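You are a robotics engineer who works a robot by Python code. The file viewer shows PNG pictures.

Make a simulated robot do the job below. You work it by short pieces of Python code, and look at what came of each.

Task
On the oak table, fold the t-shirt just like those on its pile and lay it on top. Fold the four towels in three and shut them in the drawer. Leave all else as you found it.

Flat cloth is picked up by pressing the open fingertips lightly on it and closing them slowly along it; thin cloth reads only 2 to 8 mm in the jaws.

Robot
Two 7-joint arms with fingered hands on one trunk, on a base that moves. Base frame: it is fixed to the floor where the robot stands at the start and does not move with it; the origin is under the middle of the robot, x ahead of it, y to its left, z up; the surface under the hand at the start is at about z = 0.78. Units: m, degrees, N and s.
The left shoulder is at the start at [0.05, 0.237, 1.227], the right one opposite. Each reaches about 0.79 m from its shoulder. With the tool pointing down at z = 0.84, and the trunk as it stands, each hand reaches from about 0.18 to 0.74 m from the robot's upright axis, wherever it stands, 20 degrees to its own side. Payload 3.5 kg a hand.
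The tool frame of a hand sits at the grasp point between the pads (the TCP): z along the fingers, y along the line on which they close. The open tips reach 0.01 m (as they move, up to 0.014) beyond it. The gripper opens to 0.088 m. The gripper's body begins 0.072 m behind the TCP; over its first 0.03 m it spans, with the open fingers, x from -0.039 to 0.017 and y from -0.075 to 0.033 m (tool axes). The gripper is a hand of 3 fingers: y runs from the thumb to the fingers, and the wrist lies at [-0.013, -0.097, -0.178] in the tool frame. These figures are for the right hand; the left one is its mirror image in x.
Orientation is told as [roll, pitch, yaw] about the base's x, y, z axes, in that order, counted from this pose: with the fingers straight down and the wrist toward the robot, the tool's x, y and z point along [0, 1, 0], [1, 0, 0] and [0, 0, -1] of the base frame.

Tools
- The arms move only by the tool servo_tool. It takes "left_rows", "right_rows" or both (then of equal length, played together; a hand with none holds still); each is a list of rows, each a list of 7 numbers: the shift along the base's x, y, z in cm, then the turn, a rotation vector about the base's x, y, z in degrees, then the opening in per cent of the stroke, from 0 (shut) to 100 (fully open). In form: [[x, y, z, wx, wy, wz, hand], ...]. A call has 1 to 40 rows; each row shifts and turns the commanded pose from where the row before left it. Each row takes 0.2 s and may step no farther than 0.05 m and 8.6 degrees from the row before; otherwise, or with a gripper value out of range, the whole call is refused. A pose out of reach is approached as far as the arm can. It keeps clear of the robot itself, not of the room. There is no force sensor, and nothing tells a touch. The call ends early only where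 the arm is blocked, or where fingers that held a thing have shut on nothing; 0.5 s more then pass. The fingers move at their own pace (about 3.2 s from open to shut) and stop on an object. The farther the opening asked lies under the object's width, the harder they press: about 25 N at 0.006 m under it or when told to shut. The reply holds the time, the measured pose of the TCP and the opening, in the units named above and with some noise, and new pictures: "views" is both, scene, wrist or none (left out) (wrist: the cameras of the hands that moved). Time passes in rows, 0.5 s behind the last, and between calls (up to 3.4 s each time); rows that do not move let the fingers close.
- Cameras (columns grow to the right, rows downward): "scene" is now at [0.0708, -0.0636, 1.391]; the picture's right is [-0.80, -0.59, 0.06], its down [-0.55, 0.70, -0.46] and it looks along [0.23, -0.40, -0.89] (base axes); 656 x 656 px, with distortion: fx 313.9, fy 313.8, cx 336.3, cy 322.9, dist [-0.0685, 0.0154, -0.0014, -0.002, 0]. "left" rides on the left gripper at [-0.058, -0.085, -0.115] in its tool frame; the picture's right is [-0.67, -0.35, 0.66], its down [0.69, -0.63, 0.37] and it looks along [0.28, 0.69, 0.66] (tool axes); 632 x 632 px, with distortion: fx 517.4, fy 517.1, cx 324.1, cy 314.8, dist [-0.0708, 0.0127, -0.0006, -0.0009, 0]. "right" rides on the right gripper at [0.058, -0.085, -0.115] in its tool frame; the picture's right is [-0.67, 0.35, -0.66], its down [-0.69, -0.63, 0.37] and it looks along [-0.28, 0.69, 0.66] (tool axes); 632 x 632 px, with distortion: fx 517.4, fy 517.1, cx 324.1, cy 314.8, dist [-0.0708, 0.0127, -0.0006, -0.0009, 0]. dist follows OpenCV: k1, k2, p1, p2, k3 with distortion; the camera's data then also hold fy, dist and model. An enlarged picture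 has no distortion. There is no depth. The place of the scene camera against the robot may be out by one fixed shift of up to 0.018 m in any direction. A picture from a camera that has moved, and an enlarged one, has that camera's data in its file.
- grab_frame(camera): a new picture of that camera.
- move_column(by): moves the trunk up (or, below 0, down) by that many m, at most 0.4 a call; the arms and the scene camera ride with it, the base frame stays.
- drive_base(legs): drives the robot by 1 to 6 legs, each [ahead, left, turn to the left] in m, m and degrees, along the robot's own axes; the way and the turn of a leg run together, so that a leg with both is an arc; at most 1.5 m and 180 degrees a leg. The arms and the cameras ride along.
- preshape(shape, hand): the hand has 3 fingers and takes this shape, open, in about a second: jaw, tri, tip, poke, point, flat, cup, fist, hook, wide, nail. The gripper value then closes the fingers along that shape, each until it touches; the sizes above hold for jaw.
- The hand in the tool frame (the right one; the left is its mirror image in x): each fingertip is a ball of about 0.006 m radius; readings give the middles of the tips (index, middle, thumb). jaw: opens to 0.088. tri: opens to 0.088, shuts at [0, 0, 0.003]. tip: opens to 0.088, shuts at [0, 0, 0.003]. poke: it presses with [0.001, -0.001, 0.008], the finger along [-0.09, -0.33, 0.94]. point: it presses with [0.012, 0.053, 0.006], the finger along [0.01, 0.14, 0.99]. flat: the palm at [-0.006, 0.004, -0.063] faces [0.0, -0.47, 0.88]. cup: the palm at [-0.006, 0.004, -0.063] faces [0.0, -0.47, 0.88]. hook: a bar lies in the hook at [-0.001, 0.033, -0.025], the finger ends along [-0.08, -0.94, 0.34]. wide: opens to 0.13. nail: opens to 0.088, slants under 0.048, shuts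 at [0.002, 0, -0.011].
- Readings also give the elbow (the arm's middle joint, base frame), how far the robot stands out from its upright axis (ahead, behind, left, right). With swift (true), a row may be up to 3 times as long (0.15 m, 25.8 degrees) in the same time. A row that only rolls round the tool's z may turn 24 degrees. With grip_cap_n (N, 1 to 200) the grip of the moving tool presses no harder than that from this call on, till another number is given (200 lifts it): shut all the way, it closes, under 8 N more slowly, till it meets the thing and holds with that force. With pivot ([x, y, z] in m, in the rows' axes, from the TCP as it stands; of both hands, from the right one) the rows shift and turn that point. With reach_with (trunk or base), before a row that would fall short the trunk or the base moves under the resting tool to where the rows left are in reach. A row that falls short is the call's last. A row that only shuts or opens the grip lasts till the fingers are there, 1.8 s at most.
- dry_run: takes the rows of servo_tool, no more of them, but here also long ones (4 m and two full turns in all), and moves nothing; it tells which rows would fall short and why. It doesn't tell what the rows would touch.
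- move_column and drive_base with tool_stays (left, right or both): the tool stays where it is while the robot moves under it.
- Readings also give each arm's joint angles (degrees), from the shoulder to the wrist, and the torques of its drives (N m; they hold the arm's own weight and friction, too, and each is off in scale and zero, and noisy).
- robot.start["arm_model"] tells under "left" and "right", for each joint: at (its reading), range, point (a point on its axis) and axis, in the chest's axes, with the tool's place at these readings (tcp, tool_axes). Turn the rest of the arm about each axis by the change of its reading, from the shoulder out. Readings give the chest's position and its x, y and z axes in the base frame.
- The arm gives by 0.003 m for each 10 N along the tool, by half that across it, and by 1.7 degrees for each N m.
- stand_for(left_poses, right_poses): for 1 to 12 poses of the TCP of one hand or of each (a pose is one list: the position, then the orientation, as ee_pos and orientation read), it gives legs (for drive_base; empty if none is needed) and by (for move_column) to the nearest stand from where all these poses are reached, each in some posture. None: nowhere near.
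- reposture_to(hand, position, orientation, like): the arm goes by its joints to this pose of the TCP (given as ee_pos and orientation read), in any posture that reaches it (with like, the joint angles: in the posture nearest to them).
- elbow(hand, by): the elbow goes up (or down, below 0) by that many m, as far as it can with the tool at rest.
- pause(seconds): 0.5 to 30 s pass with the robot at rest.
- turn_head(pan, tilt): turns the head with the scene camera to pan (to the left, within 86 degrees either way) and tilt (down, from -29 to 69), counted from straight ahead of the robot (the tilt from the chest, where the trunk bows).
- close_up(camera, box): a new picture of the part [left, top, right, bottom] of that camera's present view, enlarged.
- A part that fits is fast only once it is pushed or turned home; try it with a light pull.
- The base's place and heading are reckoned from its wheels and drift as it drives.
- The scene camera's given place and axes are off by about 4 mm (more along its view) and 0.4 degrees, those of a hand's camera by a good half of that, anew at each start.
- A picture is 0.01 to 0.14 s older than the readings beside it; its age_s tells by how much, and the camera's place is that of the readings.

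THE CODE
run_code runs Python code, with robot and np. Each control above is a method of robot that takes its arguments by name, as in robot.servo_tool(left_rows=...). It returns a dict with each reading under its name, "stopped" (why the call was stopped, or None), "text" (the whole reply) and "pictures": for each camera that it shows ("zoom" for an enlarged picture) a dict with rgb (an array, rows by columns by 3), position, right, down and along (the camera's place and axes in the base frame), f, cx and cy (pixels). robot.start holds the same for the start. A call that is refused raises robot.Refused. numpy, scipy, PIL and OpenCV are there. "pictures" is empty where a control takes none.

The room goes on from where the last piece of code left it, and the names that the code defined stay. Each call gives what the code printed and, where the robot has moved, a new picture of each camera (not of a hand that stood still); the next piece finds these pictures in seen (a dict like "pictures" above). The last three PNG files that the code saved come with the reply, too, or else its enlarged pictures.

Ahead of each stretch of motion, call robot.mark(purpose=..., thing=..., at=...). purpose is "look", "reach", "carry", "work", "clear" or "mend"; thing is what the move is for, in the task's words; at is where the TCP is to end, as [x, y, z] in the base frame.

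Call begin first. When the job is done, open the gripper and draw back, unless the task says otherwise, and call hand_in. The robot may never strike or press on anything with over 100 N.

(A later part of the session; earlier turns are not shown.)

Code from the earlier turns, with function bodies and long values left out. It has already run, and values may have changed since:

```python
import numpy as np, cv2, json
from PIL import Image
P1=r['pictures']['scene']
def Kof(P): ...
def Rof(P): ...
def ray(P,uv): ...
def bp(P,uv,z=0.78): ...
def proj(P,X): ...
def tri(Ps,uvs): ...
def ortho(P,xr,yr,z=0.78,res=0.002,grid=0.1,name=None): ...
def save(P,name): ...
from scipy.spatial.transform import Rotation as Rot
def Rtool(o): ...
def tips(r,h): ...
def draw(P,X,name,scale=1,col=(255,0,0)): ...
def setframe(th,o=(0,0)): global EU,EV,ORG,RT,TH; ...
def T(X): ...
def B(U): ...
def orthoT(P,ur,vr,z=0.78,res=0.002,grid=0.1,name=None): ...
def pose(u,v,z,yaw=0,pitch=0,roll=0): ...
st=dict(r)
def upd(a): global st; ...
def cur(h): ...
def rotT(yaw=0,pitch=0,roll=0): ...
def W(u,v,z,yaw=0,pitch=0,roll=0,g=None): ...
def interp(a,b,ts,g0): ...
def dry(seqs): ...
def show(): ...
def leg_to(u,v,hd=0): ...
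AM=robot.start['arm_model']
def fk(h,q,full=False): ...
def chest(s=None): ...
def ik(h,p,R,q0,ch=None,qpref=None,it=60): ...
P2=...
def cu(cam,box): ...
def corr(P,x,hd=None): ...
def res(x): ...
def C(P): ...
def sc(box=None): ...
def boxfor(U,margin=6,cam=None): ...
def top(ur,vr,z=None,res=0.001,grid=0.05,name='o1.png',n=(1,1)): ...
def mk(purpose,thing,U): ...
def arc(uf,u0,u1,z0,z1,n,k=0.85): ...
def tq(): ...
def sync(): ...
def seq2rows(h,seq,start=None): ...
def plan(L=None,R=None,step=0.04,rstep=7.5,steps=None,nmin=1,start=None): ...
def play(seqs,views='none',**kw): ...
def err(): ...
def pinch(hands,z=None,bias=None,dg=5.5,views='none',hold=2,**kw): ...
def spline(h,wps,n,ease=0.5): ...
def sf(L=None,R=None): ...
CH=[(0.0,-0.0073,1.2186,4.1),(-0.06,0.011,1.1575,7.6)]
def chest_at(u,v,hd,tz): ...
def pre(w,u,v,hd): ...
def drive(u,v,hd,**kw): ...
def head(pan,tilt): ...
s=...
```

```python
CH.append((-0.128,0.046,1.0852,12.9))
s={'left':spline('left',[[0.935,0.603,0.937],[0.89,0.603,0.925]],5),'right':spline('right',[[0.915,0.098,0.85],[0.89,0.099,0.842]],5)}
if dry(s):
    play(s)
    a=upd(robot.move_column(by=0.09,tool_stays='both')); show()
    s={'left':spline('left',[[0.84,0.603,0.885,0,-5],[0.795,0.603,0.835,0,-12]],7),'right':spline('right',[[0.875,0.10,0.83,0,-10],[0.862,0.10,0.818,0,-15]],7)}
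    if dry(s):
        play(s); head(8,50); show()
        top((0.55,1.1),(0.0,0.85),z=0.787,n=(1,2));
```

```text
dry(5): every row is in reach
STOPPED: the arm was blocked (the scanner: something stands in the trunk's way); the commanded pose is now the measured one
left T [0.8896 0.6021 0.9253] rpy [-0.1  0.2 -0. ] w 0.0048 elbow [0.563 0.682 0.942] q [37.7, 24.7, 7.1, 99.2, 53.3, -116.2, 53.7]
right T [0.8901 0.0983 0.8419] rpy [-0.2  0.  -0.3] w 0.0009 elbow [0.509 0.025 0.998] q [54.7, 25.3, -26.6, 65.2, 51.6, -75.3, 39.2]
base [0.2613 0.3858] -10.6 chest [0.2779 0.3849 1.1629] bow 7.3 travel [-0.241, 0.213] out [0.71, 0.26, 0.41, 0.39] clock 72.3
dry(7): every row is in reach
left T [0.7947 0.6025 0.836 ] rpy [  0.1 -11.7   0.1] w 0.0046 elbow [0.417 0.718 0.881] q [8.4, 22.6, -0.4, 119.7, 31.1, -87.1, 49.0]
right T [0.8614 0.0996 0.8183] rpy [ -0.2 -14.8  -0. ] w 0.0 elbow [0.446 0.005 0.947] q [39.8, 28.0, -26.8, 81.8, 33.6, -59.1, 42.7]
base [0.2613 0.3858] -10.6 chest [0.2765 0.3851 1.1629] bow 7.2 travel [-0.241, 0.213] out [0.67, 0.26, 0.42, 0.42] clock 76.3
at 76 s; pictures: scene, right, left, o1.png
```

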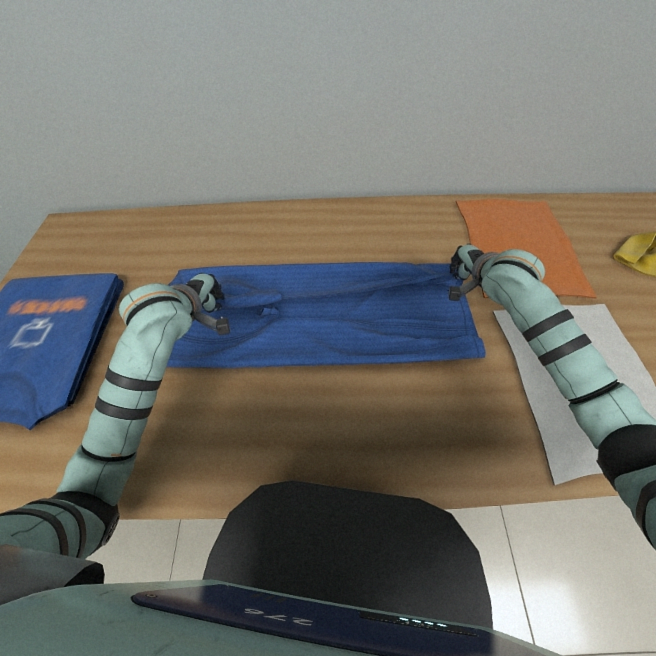

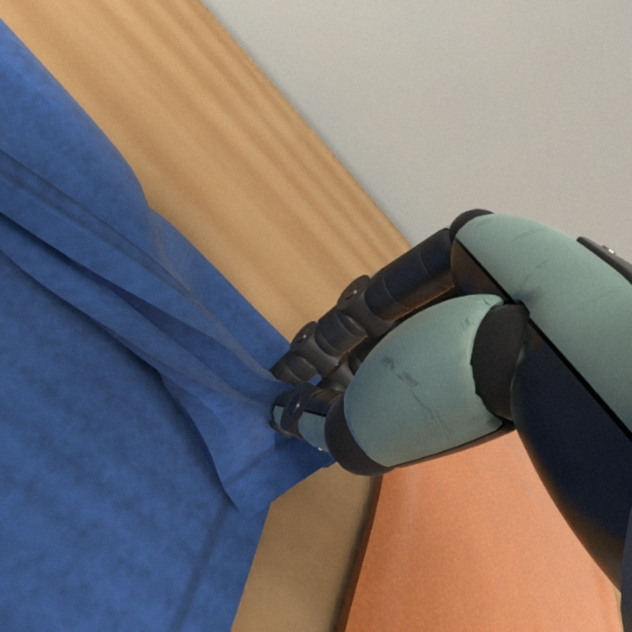

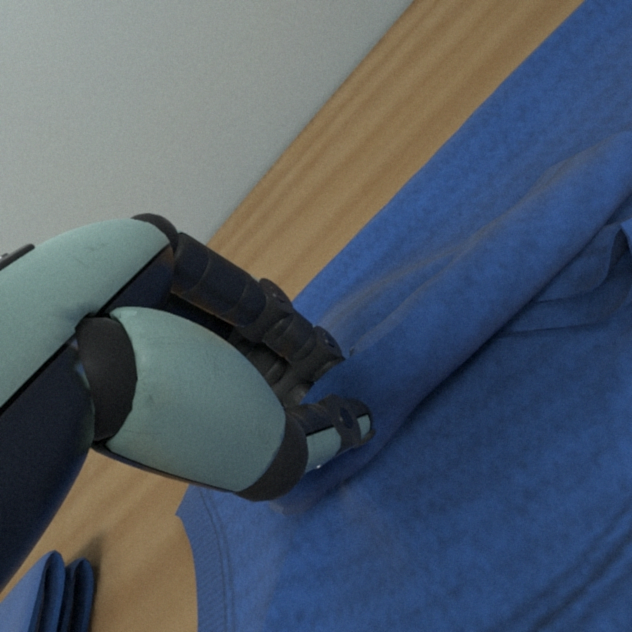

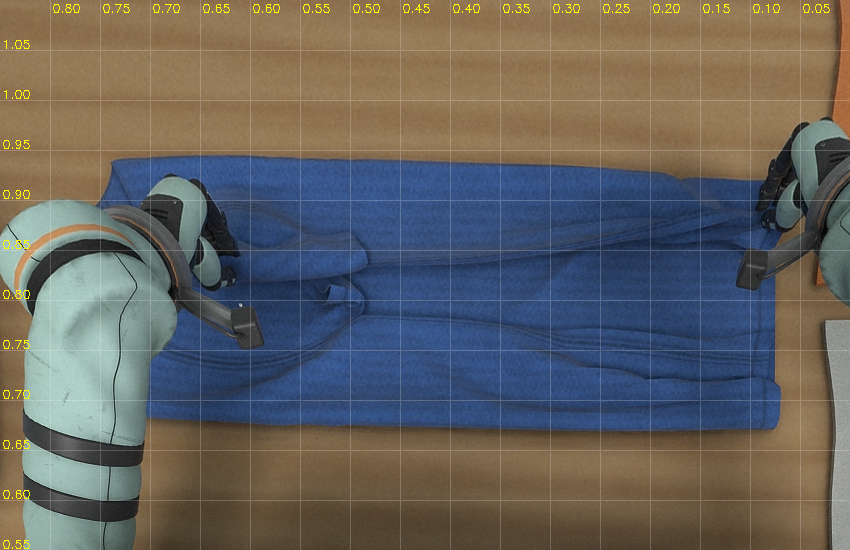

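```python
save(sc([385,230,495,340]),'z1.png'); save(cu('right',[120,260,400,540]),'z2.png'); save(sc([170,245,300,375]),'z3.png'); err()
```

```text
left cmd [0.795 0.603 0.835] meas-cmd mm [-0.3 -0.5  1. ] deg [0.1 0.3 0.1] w 0.0046 tq [7.48, 4.52, 3.37, 3.73] tipz [0.8349 0.836  0.8347]
right cmd [0.862 0.1   0.818] meas-cmd mm [-0.6 -0.4  0.3] deg [-0.2  0.2 -0.1] w 0.0 tq [13.64, 2.53, 3.33, 4.12] tipz [0.8162 0.8163 0.8162]
at 76 s; pictures: z1.png, z2.png, z3.png
```

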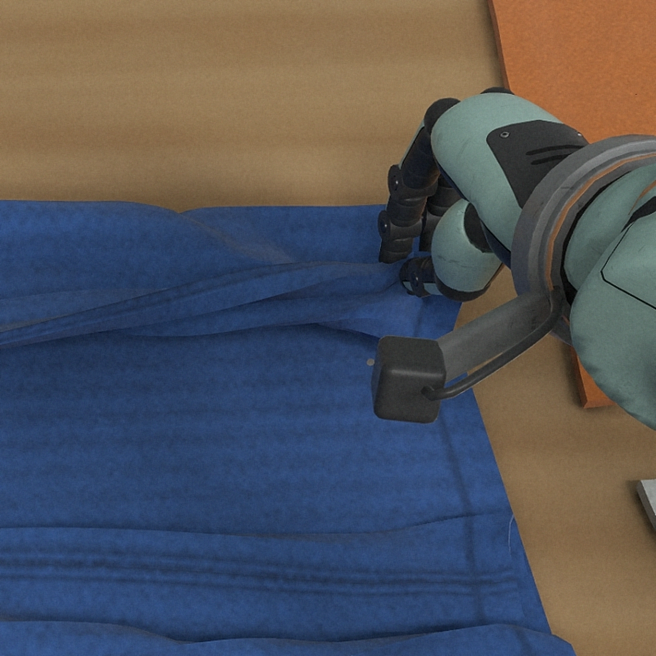

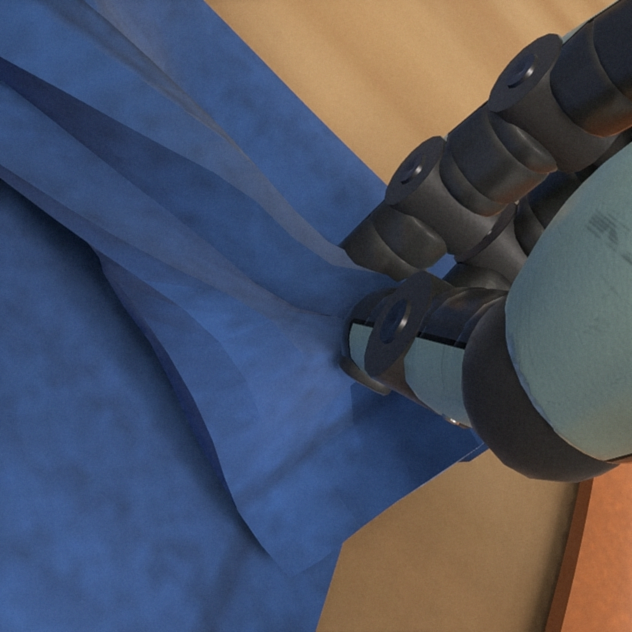

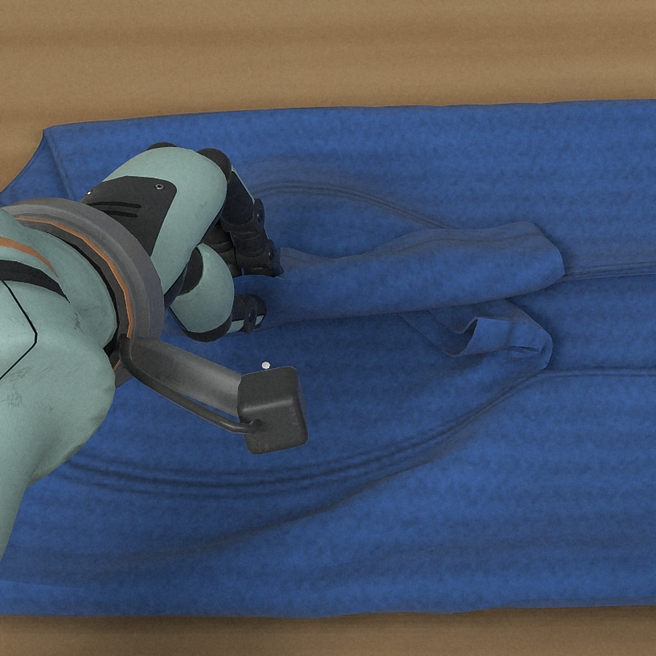

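```python
s1=plan(L=[W(0.785,0.603,0.815,0,-15)],R=[W(0.888,0.098,0.806,0,-10)],step=0.007)
Lw=[W(0.778,0.603,0.818,0,-15,g=25),W(0.765,0.603,0.832,0,-12,g=45),W(0.77,0.66,0.90,0,0,g=50)];Rw=[W(0.886,0.098,0.808,0,-10,g=25),W(0.882,0.098,0.825,0,-8,g=45),W(0.84,0.06,0.90,0,0,g=50)]
if dry(plan(L=Lw,R=Rw,nmin=3,step=0.03,start=s1)):
    play(s1)
    mk("clear","t-shirt",[0.77,0.66,0.90])
    play(plan(L=Lw,R=Rw,nmin=3,step=0.03)); show()
    top((0.55,1.1),(0.0,0.85),z=0.787,n=(1,2));
```

```text
dry(15): every row is in reach
left T [0.7694 0.659  0.9009] rpy [ 0.  -0.3 -0.3] w 0.0427 elbow [0.453 0.744 0.904] q [14.0, 28.5, 13.4, 124.6, 63.4, -119.6, 57.2]
right T [0.8392 0.0597 0.9007] rpy [ 0.  -0.3  0.1] w 0.042 elbow [ 0.473 -0.026  0.998] q [48.4, 35.0, -21.3, 85.0, 62.0, -89.4, 45.3]
base [0.2613 0.3858] -10.6 chest [0.276  0.3852 1.1649] bow 7.1 travel [-0.241, 0.213] out [0.68, 0.26, 0.45, 0.44] clock 80.4
at 80 s; pictures: scene, right, left, o1.png
```

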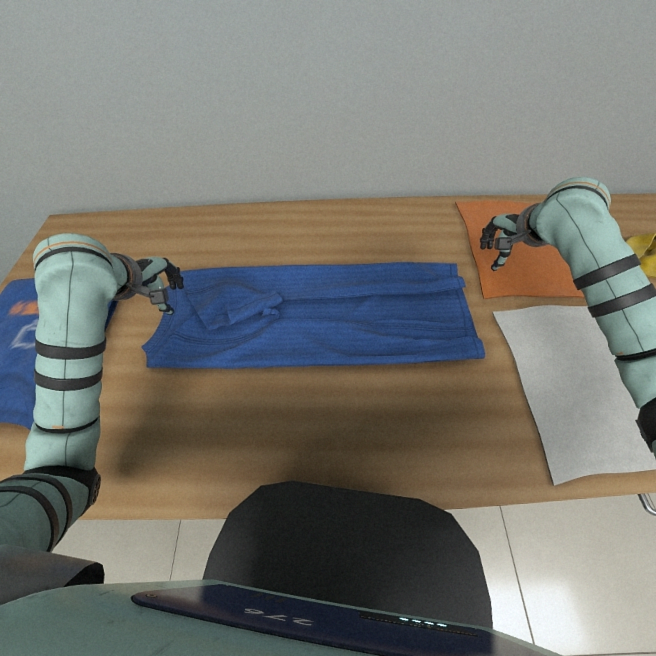

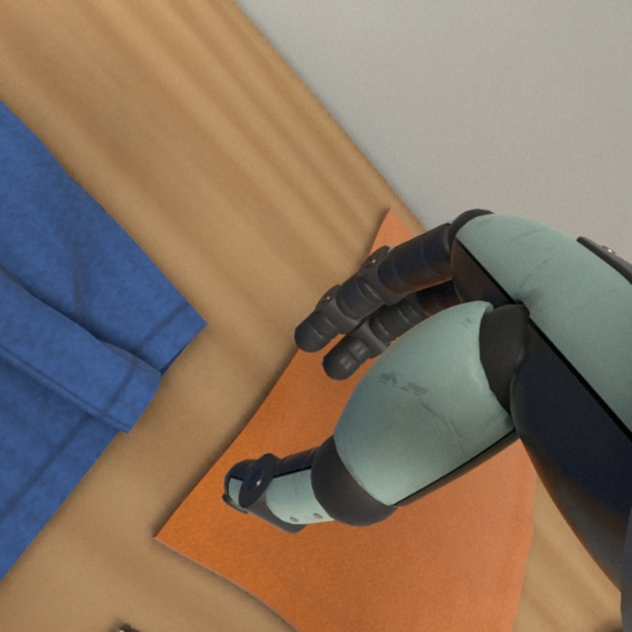

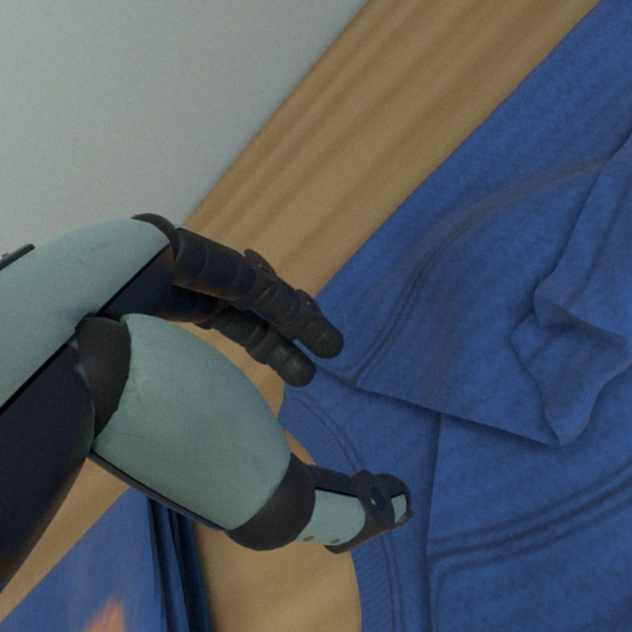

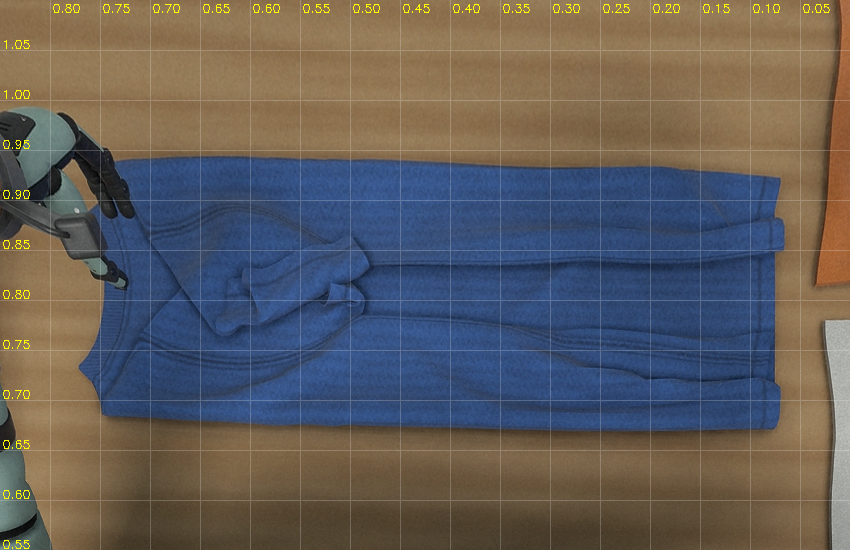

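```python
print('feet',T(bp(C(P1),[[193,343],[98,373],[548,543]],0.0)))
print('feet',T(bp(C(P2),[[143,467],[571,464]],0.0)))
def arm_angle_sols(h,w,ch,seeds=None):
    out=[]
    for q0 in seeds or ([40,20,-5,80,50,-80,40],[50,55,-30,80,70,-80,60],[60,75,-60,80,90,-70,60]):
        q,e,er,pts=ik(h,w[0],w[1],q0,ch,it=40)
        if e<0.002 and er<1: out.append((q,T(pts[3])))
    return out
def evalstand(u,v,hd,tz,Ls,Rs,verbose=False):
    ch=chest_at(u,v,hd,tz); worst=1e9
    for h,ws in(('left',Ls),('right',Rs)):
        lo,hi=np.array(AM[h]['range']).T
        for w in ws:
            so=arm_angle_sols(h,w,ch)
            if not so:
                if verbose: print(h,T(w[0]),'none')
                worst=-1
                if not verbose: return -1
                continue
            sc_=[min(np.min(np.minimum(q-lo,hi-q)[[0,1,2,4,5,6]]),q[3]-10,146-q[3],(e[2]-0.82)*600) for q,e in so]; i=int(np.argmax(sc_))
            worst=min(worst,sc_[i])
            if verbose: print(h,T(w[0]).round(2),so[i][0].round(0),'elbow',so[i][1].round(2),round(sc_[i]))
    return worst
import time; t0=time.time()
Ls=[W(0.705,0.44,0.79,90)];Rs=[W(0.905,0.44,0.79,90)]
res_=[]
for hd in (0,10,20,30,40):
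  for v in (0.15,0.22,0.29,0.36):
    for tz in (-0.06,-0.12,-0.18):
        res_.append((round(evalstand(0.225,v,hd,tz,Ls,Rs)),hd,v,tz))
print(sorted(res_)[::-1][:12],time.time()-t0)
b=sorted(res_)[-1]; evalstand(0.225,b[2],b[1],b[3],Ls,Rs,True)
```

```text
feet [[ 0.4621  1.1799  0.    ]
 [ 0.0718  1.4861  0.    ]
 [ 0.4782 -0.6343  0.    ]]
feet [[ 0.467   1.1778  0.    ]
 [ 0.471  -0.6451  0.    ]]
[(11, 40, 0.15, -0.12), (5, 40, 0.22, -0.12), (2, 40, 0.29, -0.18), (2, 40, 0.22, -0.18), (2, 30, 0.36, -0.18), (2, 30, 0.29, -0.18), (2, 30, 0.22, -0.12), (2, 30, 0.22, -0.18), (2, 30, 0.15, -0.18), (2, 20, 0.36, -0.12), (2, 20, 0.29, -0.12), (2, 20, 0.29, -0.18)] 2.0046961307525635
left [0.7  0.44 0.79] [  78.  -12.  -46.   47.   57. -135.  156.] elbow [0.42 0.43 0.97] 11
right [0.91 0.44 0.79] [ 75.  37. -48.  38. 111. -66. -30.] elbow [0.72 0.14 1.01] 28
at 80 s; pictures: none, as the robot has not moved
```

```python
def Wt(u,v,z,yaw,lean=0,pitch=0,g=None):
    """lean: fingers point away from the table's front by this angle (about the table's v axis)"""
    w=W(u,v,z,yaw,pitch,0,g); return (w[0],Rot.from_rotvec(-np.radians(lean)*EV)*w[1],g)
def search(Ls,Rs,us,vs,hds,tzs,n=6,verbose=True):
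    o=[(round(evalstand(u,v,hd,tz,Ls,Rs)),u,v,hd,tz) for u in us for v in vs for hd in hds for tz in tzs]; o.sort(reverse=True); print(o[:n])
    if verbose: evalstand(*o[0][1:],Ls,Rs,True)
    return o
for yl,yr,ln in ((70,90,0),(60,90,0),(75,90,15),(90,90,20)):
    print('--',yl,yr,ln); search([Wt(0.705,0.44,0.79,yl,ln)],[Wt(0.905,0.44,0.79,yr,ln)],[0.22],[0.15,0.22,0.29,0.36],[10,20,30,40],[-0.06,-0.10,-0.14])
print('hem')
for yl,yr in ((-90,90),(-60,90),(70,90)):
  for v0 in (0.095,0.72):
    print('--',yl,yr,v0); search([Wt(0.70,v0,0.79,yl,0)],[Wt(0.895,v0,0.79,yr,0)],[0.22],v0+np.array([-0.3,-0.2,-0.1,0,0.1,0.2]),[0,10,20,30],[-0.06,-0.10,-0.14],n=10)
```

```text
-- 70 90 0
[(23, 0.22, 0.15, 40, -0.14), (16, 0.22, 0.22, 40, -0.14), (14, 0.22, 0.22, 40, -0.1), (10, 0.22, 0.29, 30, -0.1), (7, 0.22, 0.29, 40, -0.14), (6, 0.22, 0.22, 40, -0.06)]
left [0.7  0.44 0.79] [  91.    5.  -74.   67.   81. -121.  149.] elbow [0.42 0.51 1.  ] 23
right [0.91 0.44 0.79] [ 76.  41. -48.  45. 111. -68. -24.] elbow [0.73 0.13 0.99] 35
-- 60 90 0
[(32, 0.22, 0.15, 40, -0.14), (22, 0.22, 0.22, 40, -0.14), (18, 0.22, 0.22, 40, -0.1), (16, 0.22, 0.29, 30, -0.1), (15, 0.22, 0.22, 30, -0.14), (13, 0.22, 0.36, 20, -0.1)]
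left [0.7  0.44 0.79] [  90.    9.  -73.   72.   76. -115.  139.] elbow [0.41 0.53 0.99] 32
right [0.91 0.44 0.79] [ 76.  41. -48.  45. 111. -68. -24.] elbow [0.73 0.13 0.99] 35
-- 75 90 15
[(22, 0.22, 0.15, 40, -0.14), (20, 0.22, 0.15, 40, -0.1), (19, 0.22, 0.15, 30, -0.14), (18, 0.22, 0.22, 30, -0.1), (14, 0.22, 0.22, 40, -0.06), (14, 0.22, 0.15, 40, -0.06)]
left [0.7  0.44 0.79] [  67.   -1.  -49.   78.   43. -129.  146.] elbow [0.38 0.48 0.89] 22
right [0.91 0.44 0.79] [ 74.  48. -56.  64.  92. -54. -14.] elbow [0.74 0.09 0.99] 54
-- 90 90 20
[(16, 0.22, 0.15, 40, -0.1), (13, 0.22, 0.15, 40, -0.06), (10, 0.22, 0.15, 40, -0.14), (10, 0.22, 0.15, 30, -0.1), (8, 0.22, 0.22, 40, -0.1), (8, 0.22, 0.22, 30, -0.06)]
left [0.7  0.44 0.79] [  63.   -7.  -48.   65.   35. -120.  156.] elbow [0.37 0.45 0.93] 16
right [0.91 0.44 0.79] [ 70.  42. -61.  56.  86. -44. -19.] elbow [0.72 0.1  1.02] 46
hem
-- -90 90 0.095
[(44, 0.22, np.float64(-0.0050000000000000044), 20, -0.14), (39, 0.22, np.float64(-0.10500000000000001), 30, -0.14), (36, 0.22, np.float64(0.095), 10, -0.14), (34, 0.22, np.float64(0.095), 20, -0.14), (33, 0.22, np.float64(0.195), 10, -0.14), (32, 0.22, np.float64(-0.0050000000000000044), 30, -0.14), (29, 0.22, np.float64(0.095), 20, -0.1), (26, 0.22, np.float64(-0.0050000000000000044), 30, -0.1), (25, 0.22, np.float64(-0.0050000000000000044), 20, -0.1), (24, 0.22, np.float64(-0.10500000000000001), 30, -0.1)]
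left [0.7  0.1  0.79] [ 79.  25. -62.  79. 117. -78. -27.] elbow [0.49 0.38 0.97] 47
right [0.9  0.09 0.79] [ 76.  39. -51.  54. 117. -74. -30.] elbow [ 0.69 -0.19  0.99] 44
-- -90 90 0.72
[(44, 0.22, np.float64(0.62), 20, -0.14), (39, 0.22, np.float64(0.52), 30, -0.14), (36, 0.22, np.float64(0.72), 10, -0.14), (34, 0.22, np.float64(0.72), 20, -0.14), (33, 0.22, np.float64(0.82), 10, -0.14), (32, 0.22, np.float64(0.62), 30, -0.14), (29, 0.22, np.float64(0.72), 20, -0.1), (26, 0.22, np.float64(0.62), 30, -0.1), (25, 0.22, np.float64(0.62), 20, -0.1), (24, 0.22, np.float64(0.52), 30, -0.1)]
left [0.7  0.72 0.79] [ 79.  25. -62.  79. 117. -78. -27.] elbow [0.49 1.   0.97] 47
right [0.9  0.72 0.79] [ 76.  39. -51.  54. 117. -74. -30.] elbow [0.69 0.44 0.99] 44
-- -60 90 0.095
[(44, 0.22, np.float64(-0.0050000000000000044), 20, -0.14), (43, 0.22, np.float64(-0.10500000000000001), 30, -0.14), (39, 0.22, np.float64(0.095), 20, -0.14), (39, 0.22, np.float64(-0.0050000000000000044), 30, -0.14), (36, 0.22, np.float64(0.195), 10, -0.14), (36, 0.22, np.float64(0.095), 20, -0.1), (36, 0.22, np.float64(0.095), 10, -0.14), (35, 0.22, np.float64(-0.0050000000000000044), 30, -0.1), (30, 0.22, np.float64(-0.0050000000000000044), 30, -0.06), (25, 0.22, np.float64(0.095), 30, -0.14)]
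left [0.7  0.1  0.79] [ 77.  31. -65.  94.  90. -65.  12.] elbow [0.48 0.41 0.97] 52
right [0.9  0.09 0.79] [ 76.  39. -51.  54. 117. -74. -30.] elbow [ 0.69 -0.19  0.99] 44
-- -60 90 0.72
[(44, 0.22, np.float64(0.62), 20, -0.14), (43, 0.22, np.float64(0.52), 30, -0.14), (39, 0.22, np.float64(0.72), 20, -0.14), (39, 0.22, np.float64(0.62), 30, -0.14), (36, 0.22, np.float64(0.82), 10, -0.14), (36, 0.22, np.float64(0.72), 20, -0.1), (36, 0.22, np.float64(0.72), 10, -0.14), (35, 0.22, np.float64(0.62), 30, -0.1), (30, 0.22, np.float64(0.62), 30, -0.06), (25, 0.22, np.float64(0.72), 30, -0.14)]
left [0.7  0.72 0.79] [ 77.  31. -65.  94.  90. -65.  12.] elbow [0.48 1.03 0.97] 52
right [0.9  0.72 0.79] [ 76.  39. -51.  54. 117. -74. -30.] elbow [0.69 0.44 0.99] 44
-- 70 90 0.095
[(17, 0.22, np.float64(-0.10500000000000001), 30, -0.1), (5, 0.22, np.float64(-0.0050000000000000044), 30, -0.1), (3, 0.22, np.float64(-0.0050000000000000044), 30, -0.06), (3, 0.22, np.float64(-0.0050000000000000044), 20, -0.1), (2, 0.22, np.float64(0.095), 10, -0.14), (2, 0.22, np.float64(-0.10500000000000001), 30, -0.14), (1, 0.22, np.float64(0.195), 0, -0.14), (1, 0.22, np.float64(-0.0050000000000000044), 10, -0.14), (-1, 0.22, np.float64(0.29500000000000004), 30, -0.06), (-1, 0.22, np.float64(0.29500000000000004), 30, -0.1)]
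left [0.7  0.1  0.79] [  64.   -6.  -49.   68.   55. -141.  152.] elbow [0.42 0.17 0.94] 17
right [0.9  0.09 0.79] [ 74.  31. -49.  34. 114. -68. -38.] elbow [ 0.69 -0.18  1.02] 24
-- 70 90 0.72
[(17, 0.22, np.float64(0.52), 30, -0.1), (5, 0.22, np.float64(0.62), 30, -0.1), (3, 0.22, np.float64(0.62), 30, -0.06), (3, 0.22, np.float64(0.62), 20, -0.1), (2, 0.22, np.float64(0.72), 10, -0.14), (2, 0.22, np.float64(0.52), 30, -0.14), (1, 0.22, np.float64(0.82), 0, -0.14), (1, 0.22, np.float64(0.62), 10, -0.14), (-1, 0.22, np.float64(0.9199999999999999), 30, -0.06), (-1, 0.22, np.float64(0.9199999999999999), 30, -0.1)]
left [0.7  0.72 0.79] [  64.   -6.  -49.   68.   55. -141.  152.] elbow [0.42 0.79 0.94] 17
right [0.9  0.72 0.79] [ 74.  31. -49.  34. 114. -68. -38.] elbow [0.69 0.44 1.02] 24
at 80 s; pictures: none, as the robot has not moved
```

```python
mk("reach","t-shirt",[0.692,0.10,0.79])
tb=(0.225,0.13,14)
print(evalstand(*tb,-0.14,[W(0.692,0.10,0.79,-90),W(0.692,0.22,0.99,-90)],[W(0.90,0.10,0.79,90),W(0.90,0.22,0.99,90)],True))
s=plan(L=[pre(W(0.66,0.12,0.935,-90,g=55),*tb)],R=[pre(W(0.85,0.09,0.935,85,g=55),*tb)],step=0.04,rstep=8)
if dry(s):
    play(s); show()
```

```text
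left [0.69 0.1  0.79] [ 81.  17. -65.  81. 105. -71. -12.] elbow [0.55 0.44 0.96] 40
left [0.69 0.22 0.99] [  81.   22.  -25.   92.  130. -126.   17.] elbow [0.55 0.47 0.98] 34
right [0.9  0.1  0.79] [ 67.  40. -32.  57. 114. -91. -33.] elbow [ 0.66 -0.13  0.96] 47
right [0.9  0.22 0.99] [ 99.  35. -49.  44. 129. -97. -17.] elbow [ 0.69 -0.04  1.09] 34
33.92860269390664
dry(15): every row is in reach
left T [0.6517 0.1948 0.9355] rpy [   0.     0.2 -114.8] w 0.0477 elbow [0.624 0.536 1.016] q [64.5, 9.5, -42.4, 86.6, 102.6, -100.6, -2.0]
right T [0.8122 0.0893 0.9354] rpy [-0.1 -0.3 60.4] w 0.0475 elbow [ 0.497 -0.029  1.034] q [56.1, 37.1, -18.8, 72.5, 107.3, -102.3, -14.2]
base [0.2613 0.3858] -10.6 chest [0.2769 0.384  1.1645] bow 7.2 travel [-0.241, 0.213] out [0.63, 0.26, 0.3, 0.44] clock 84.0
at 84 s; pictures: scene, right, left
```

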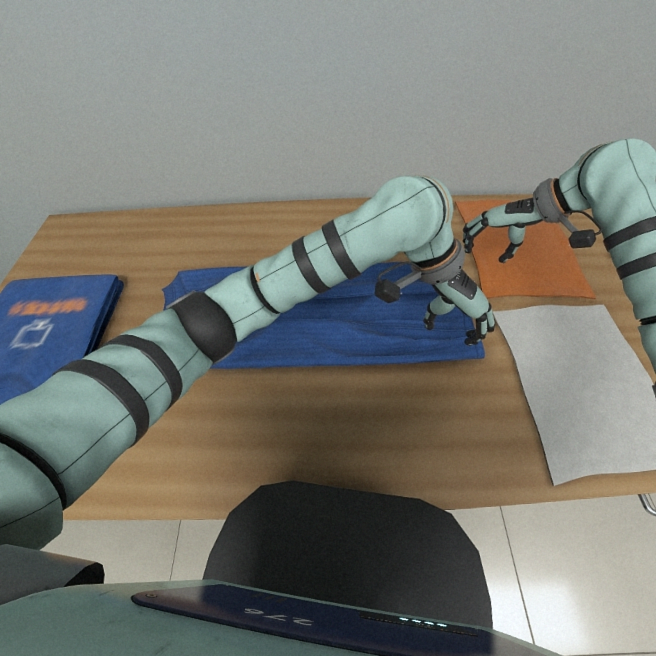

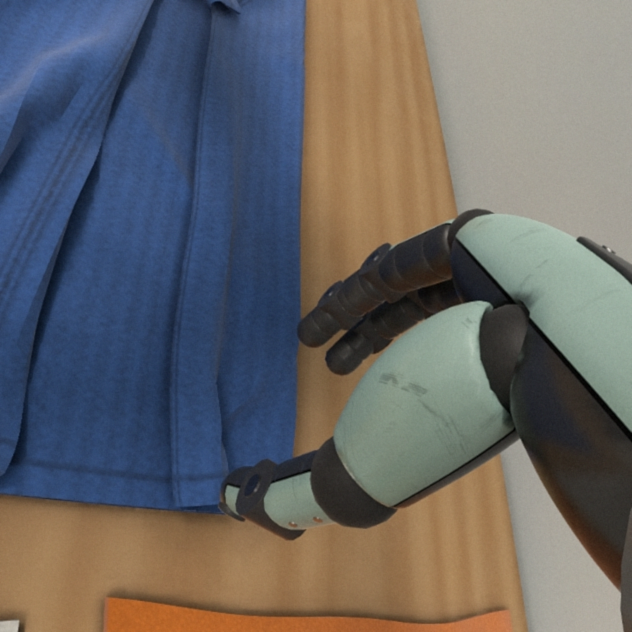

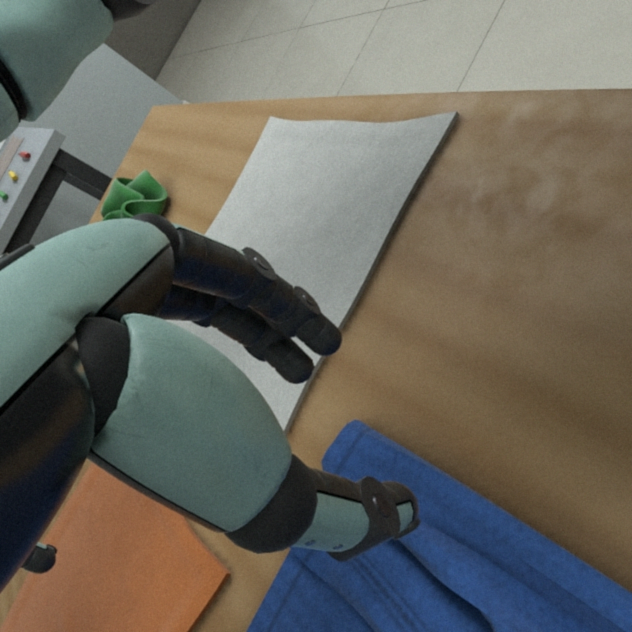

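```python
drive(*tb); a=upd(robot.move_column(by=-0.08)); sync(); show()
s=plan(L=[W(0.692,0.10,0.835,-90)],R=[W(0.898,0.10,0.835,90)],step=0.025)
if dry(s):
    play(s); show()
    top((0.6,1.0),(0.0,0.35),z=0.787,res=0.0005,grid=0.02);
```

```text
left T [0.6596 0.1251 0.8567] rpy [  0.2   0.4 -89.4] w 0.0477 elbow [0.539 0.472 0.983] q [80.7, 22.2, -58.4, 96.0, 106.5, -81.2, 1.4]
right T [0.8504 0.0978 0.857 ] rpy [-0.3 -0.1 85.7] w 0.0477 elbow [ 0.643 -0.188  0.973] q [61.1, 51.3, -30.3, 84.7, 114.3, -90.2, -11.3]
base [0.2317 0.1333] 14.6 chest [0.2714 0.1441 1.0787] bow 13.3 travel [-0.161, 0.294] out [0.62, 0.25, 0.32, 0.5] clock 87.9
dry(3): every row is in reach
left T [0.6926 0.101  0.8334] rpy [ -0.3  -0.4 -90. ] w 0.0477 elbow [0.544 0.436 0.974] q [80.8, 15.0, -58.1, 82.5, 106.3, -80.0, -7.6]
right T [0.8977 0.1007 0.8326] rpy [ 0.2 -0.2 90. ] w 0.0477 elbow [ 0.661 -0.141  0.975] q [67.3, 43.5, -30.7, 63.3, 116.5, -94.4, -26.4]
base [0.2315 0.1334] 14.6 chest [0.2718 0.1441 1.0787] bow 13.3 travel [-0.161, 0.294] out [0.68, 0.25, 0.3, 0.45] clock 89.7
at 90 s; pictures: scene, right, left, o1.png
```

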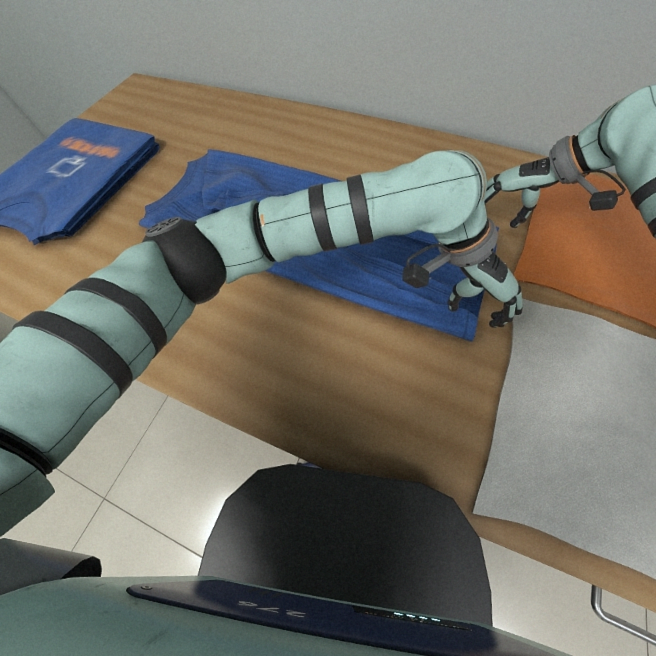

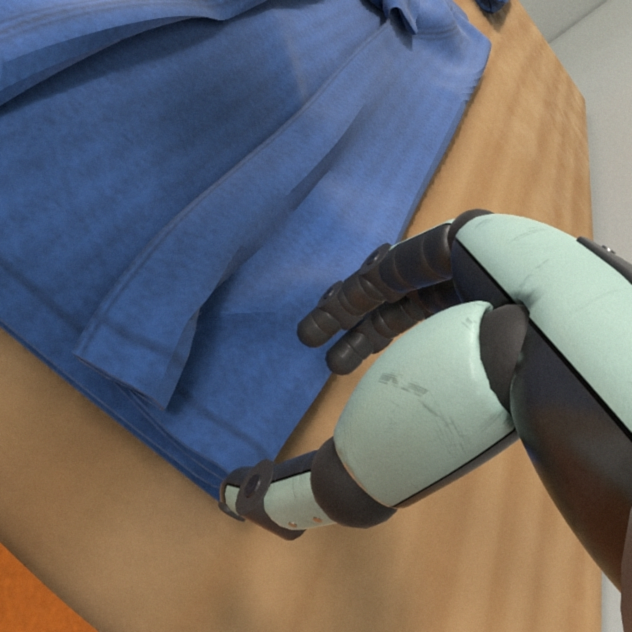

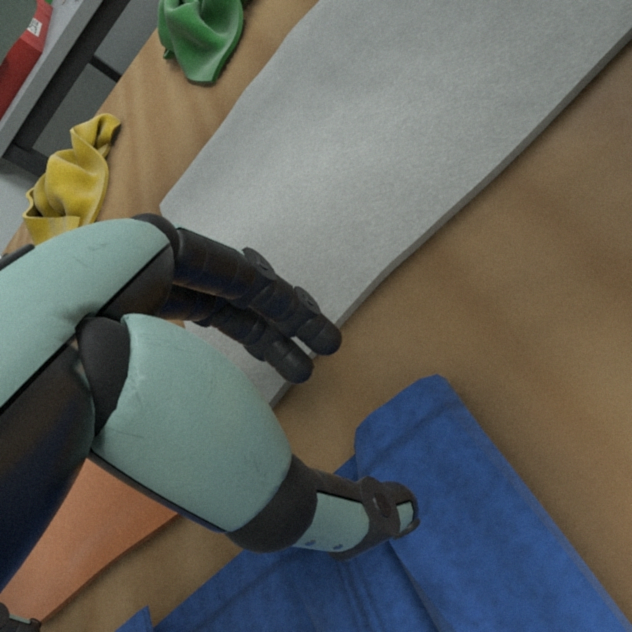

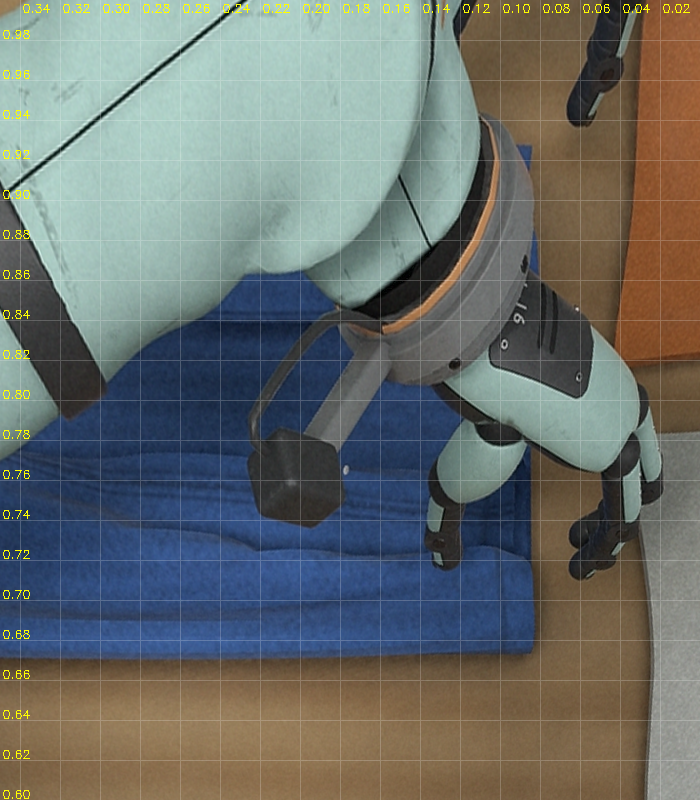

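```python
print(T(bp(seen['left'],[[437,375],[356,428]],0.789)),T(bp(seen['right'],[[215,497],[0,328],[280,455]],0.782)))
Q=sc(); print(T(bp(Q,[[209,150],[141,222]],0.785)))
hv=0.087
s=plan(L=[W(0.696,hv+0.024,0.81,-90),W(0.696,hv+0.024,0.789,-90)],R=[W(0.903,hv+0.024,0.81,90),W(0.903,hv+0.024,0.789,90)],steps=[0.02,0.008])
if dry(s):
    play(s); err()
    pinch(['left','right'],bias={'left':-0.9,'right':0.9}); err()
    if min(st['left_width'],st['right_width'])>0.0015:
        mk("work","t-shirt",[0.70,0.72,0.81])
        play(plan(L=[W(0.696,hv+0.058,0.835,-90)],R=[W(0.903,hv+0.058,0.835,90)],step=0.015)); err()
```

```text
[[0.6753 0.0837 0.789 ]
 [0.7145 0.0772 0.789 ]] [[0.9085 0.0864 0.782 ]
 [0.8201 0.085  0.782 ]
 [0.9239 0.1161 0.782 ]]
[[0.935  0.7525 0.785 ]
 [0.6903 0.7594 0.785 ]]
dry(5): every row is in reach
left cmd [0.696 0.111 0.789] meas-cmd mm [-0.2  0.3  3.2] deg [-0.1  0.1 -0.1] w 0.0482 tq [11.5, 1.67, 2.35, -0.82] tipz [0.7896 0.7889 0.79  ]
right cmd [0.903 0.111 0.789] meas-cmd mm [-0.4  1.9  2.9] deg [ 0.8  0.1 -0. ] w 0.0482 tq [10.72, 2.64, 0.66, 0.81] tipz [0.7887 0.789  0.7893]
left cmd [0.696  0.1328 0.789 ] meas-cmd mm [ 0.2 -0.5  1.6] deg [-0.5  0.2 -0.1] w 0.011 tq [12.9, 3.11, 4.1, -0.11] tipz [0.7874 0.7885 0.7911]
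right cmd [0.903  0.1328 0.789 ] meas-cmd mm [-0.5  1.7  2. ] deg [ 0.5  0.1 -0. ] w 0.011 tq [11.75, 3.25, 1.25, 1.36] tipz [0.7894 0.789  0.7903]
left cmd [0.696 0.145 0.835] meas-cmd mm [ 0.7  0.9 -1.1] deg [-0.4  0.3 -0.1] w 0.0077 tq [16.13, 1.97, 6.86, 0.92] tipz [0.8303 0.8302 0.8338]
right cmd [0.903 0.145 0.835] meas-cmd mm [ 0.7  1.7 -1.5] deg [ 0.2  0.2 -0. ] w 0.0084 tq [16.68, 3.48, 3.74, 2.85] tipz [0.8312 0.8314 0.8328]
at 96 s; pictures: scene, right, left
```

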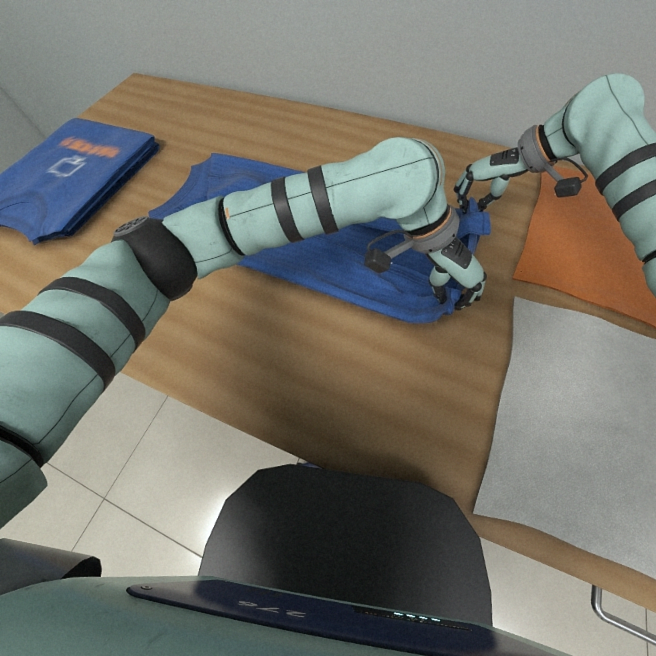

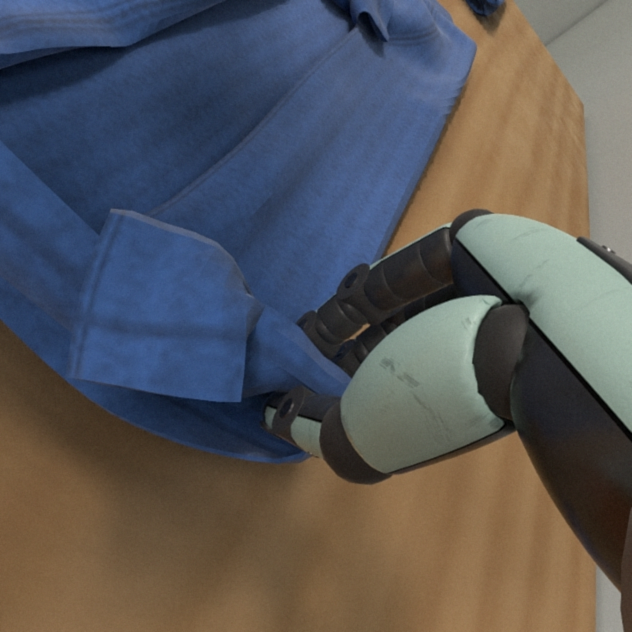

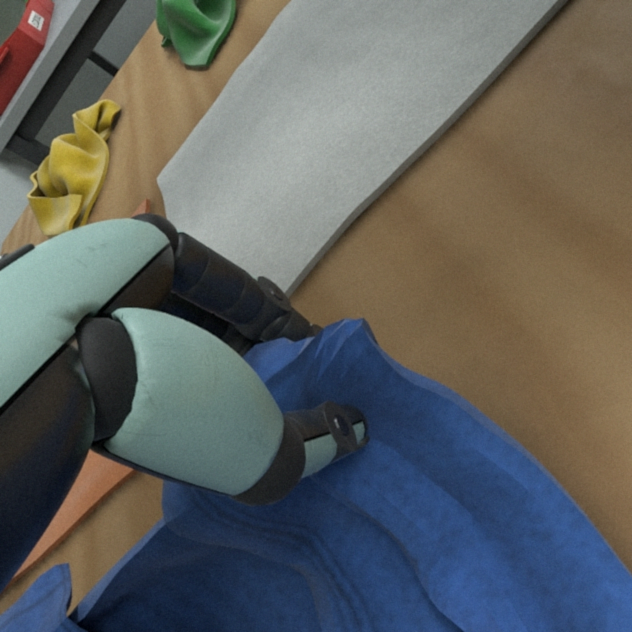

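```python
s={'left':spline('left',[[0.697,0.17,0.89,-90],[0.699,0.215,0.945,-90],[0.70,0.27,0.975,-90]],9),'right':spline('right',[[0.904,0.17,0.89,90],[0.906,0.215,0.945,90],[0.907,0.27,0.975,90]],9)}
if dry(s):
    play(s); show()
    drive(0.232,0.133+0.33,14.6); show()
```

```text
dry(9): every row is in reach
left T [0.7012 0.2718 0.9736] rpy [ -0.3  -0.4 -90. ] w 0.0077 elbow [0.515 0.557 1.059] q [87.7, 42.2, -48.0, 92.2, 136.1, -96.6, -8.1]
right T [0.9095 0.2735 0.9732] rpy [ 0.2 -0.2 90. ] w 0.0084 elbow [0.674 0.032 1.099] q [101.0, 21.1, -34.3, 26.1, 113.8, -98.7, -22.7]
base [0.2315 0.1334] 14.6 chest [0.2718 0.1459 1.0787] bow 13.4 travel [-0.161, 0.294] out [0.74, 0.25, 0.41, 0.3] clock 102.1
left T [0.6986 0.5995 0.974 ] rpy [ -0.3  -0.5 -90. ] w 0.0075 elbow [0.513 0.884 1.059] q [87.8, 42.2, -48.0, 92.3, 136.1, -96.5, -8.0]
right T [0.9072 0.6014 0.973 ] rpy [ 0.2 -0.1 90. ] w 0.0084 elbow [0.672 0.359 1.099] q [101.0, 21.1, -34.3, 26.1, 113.8, -98.7, -22.7]
base [0.23  0.462] 14.8 chest [0.2695 0.4742 1.0787] bow 13.4 travel [-0.16, 0.294] out [0.74, 0.26, 0.41, 0.3] clock 104.9
at 105 s; pictures: scene, right, left
```

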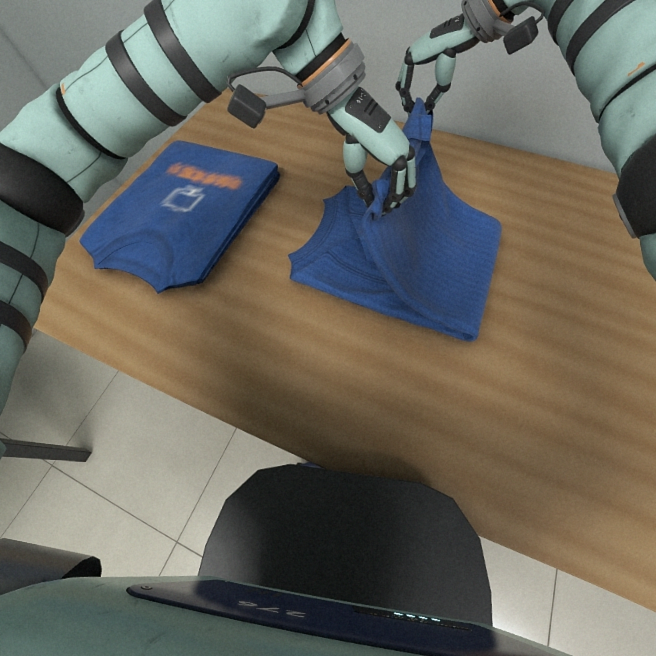

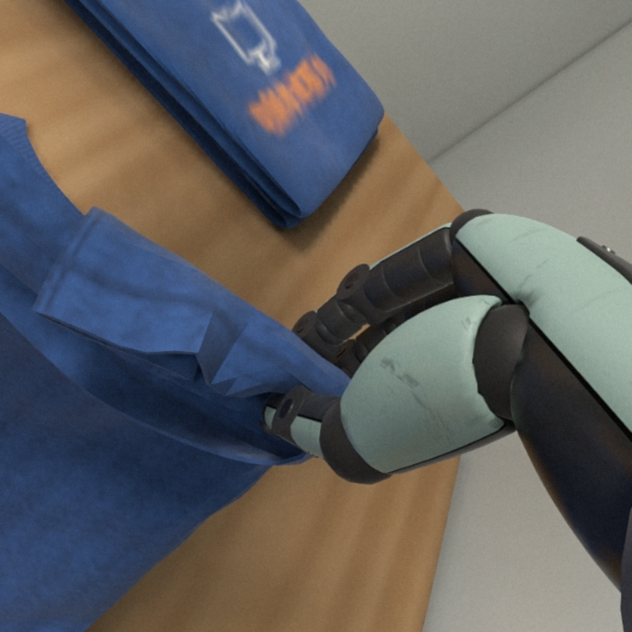

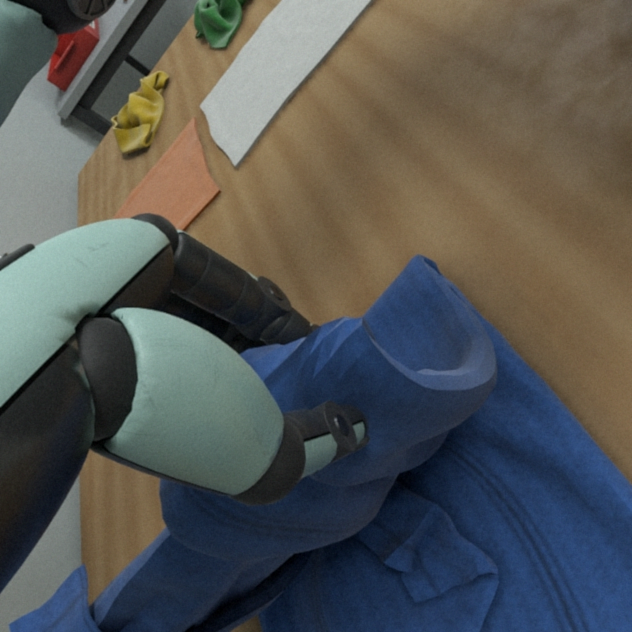

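```python
ZP2=sc([70,110,290,330]); save(ZP2,'z1.png')
top((0.5,1.0),(0.3,1.2),z=0.785,n=(1,2));
s={'left':spline('left',[[0.704,0.65,0.93,-90],[0.707,0.69,0.87,-90],[0.709,0.715,0.825,-90]],10),'right':spline('right',[[0.911,0.65,0.93,90],[0.914,0.69,0.87,90],[0.916,0.715,0.825,90]],10)}
dry(s)
```

```text
dry(10): right hand would fall short: row 2, 3, 4, 5, 6, 7, 8, 9 (row 2: the arm is stretched; short by 0.015 m and 0.0 degrees; the last pose is in reach with the trunk moved by -0.15 m; with reach_with the robot looks for a place from which the rows are in reach)
at 110 s; pictures: scene, z1.png, o1.png
```

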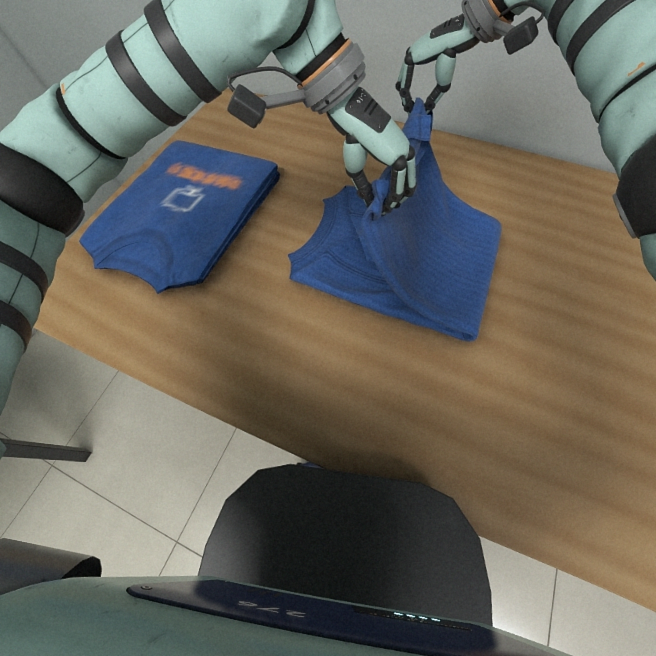

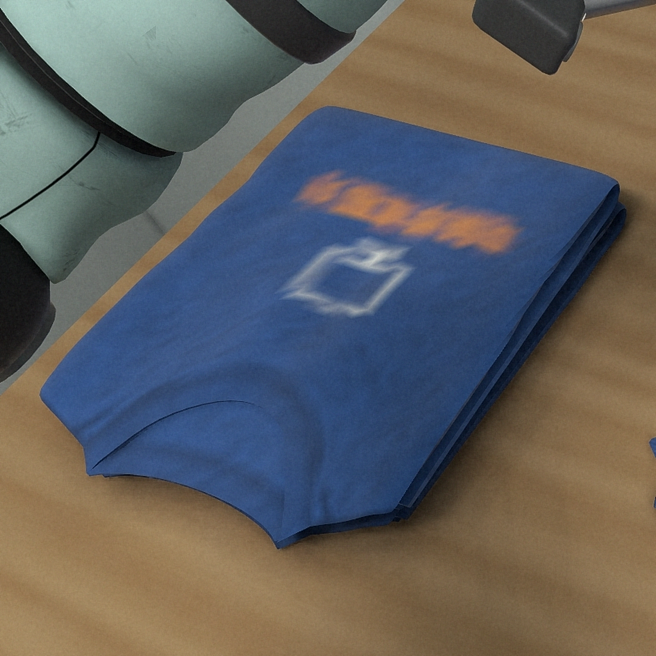

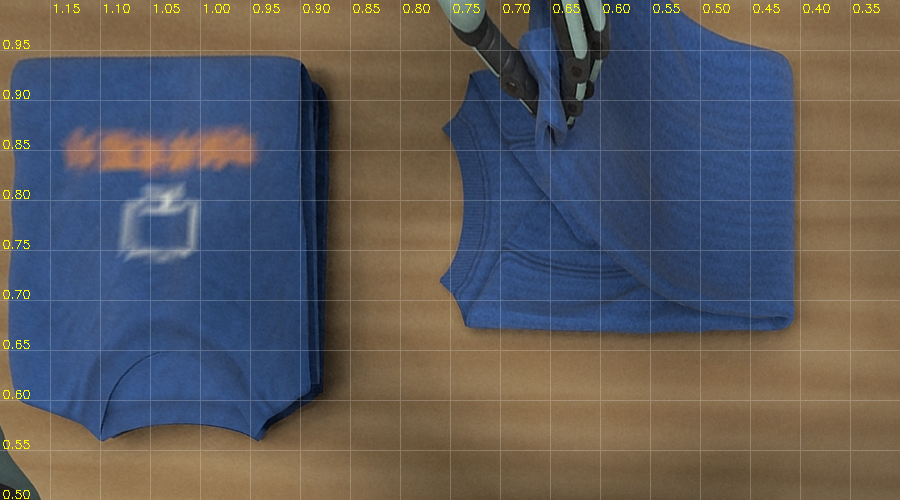

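```python
ZW=cu('right',[150,0,400,250]); save(ZW,'z1.png')
ims=[]
for z in (0.815,0.825,0.835):
    a1=orthoT(ZP2,(0.68,0.96),(0.82,1.18),z=z,res=0.001,grid=0.05); a2=orthoT(ZW,(0.68,0.96),(0.82,1.18),z=z,res=0.001,grid=0.05)
    ims.append(np.vstack([a1,a2]))
Image.fromarray(np.hstack(ims)).save('z2.png')
```

```text
at 114 s; pictures: z1.png, z2.png
```

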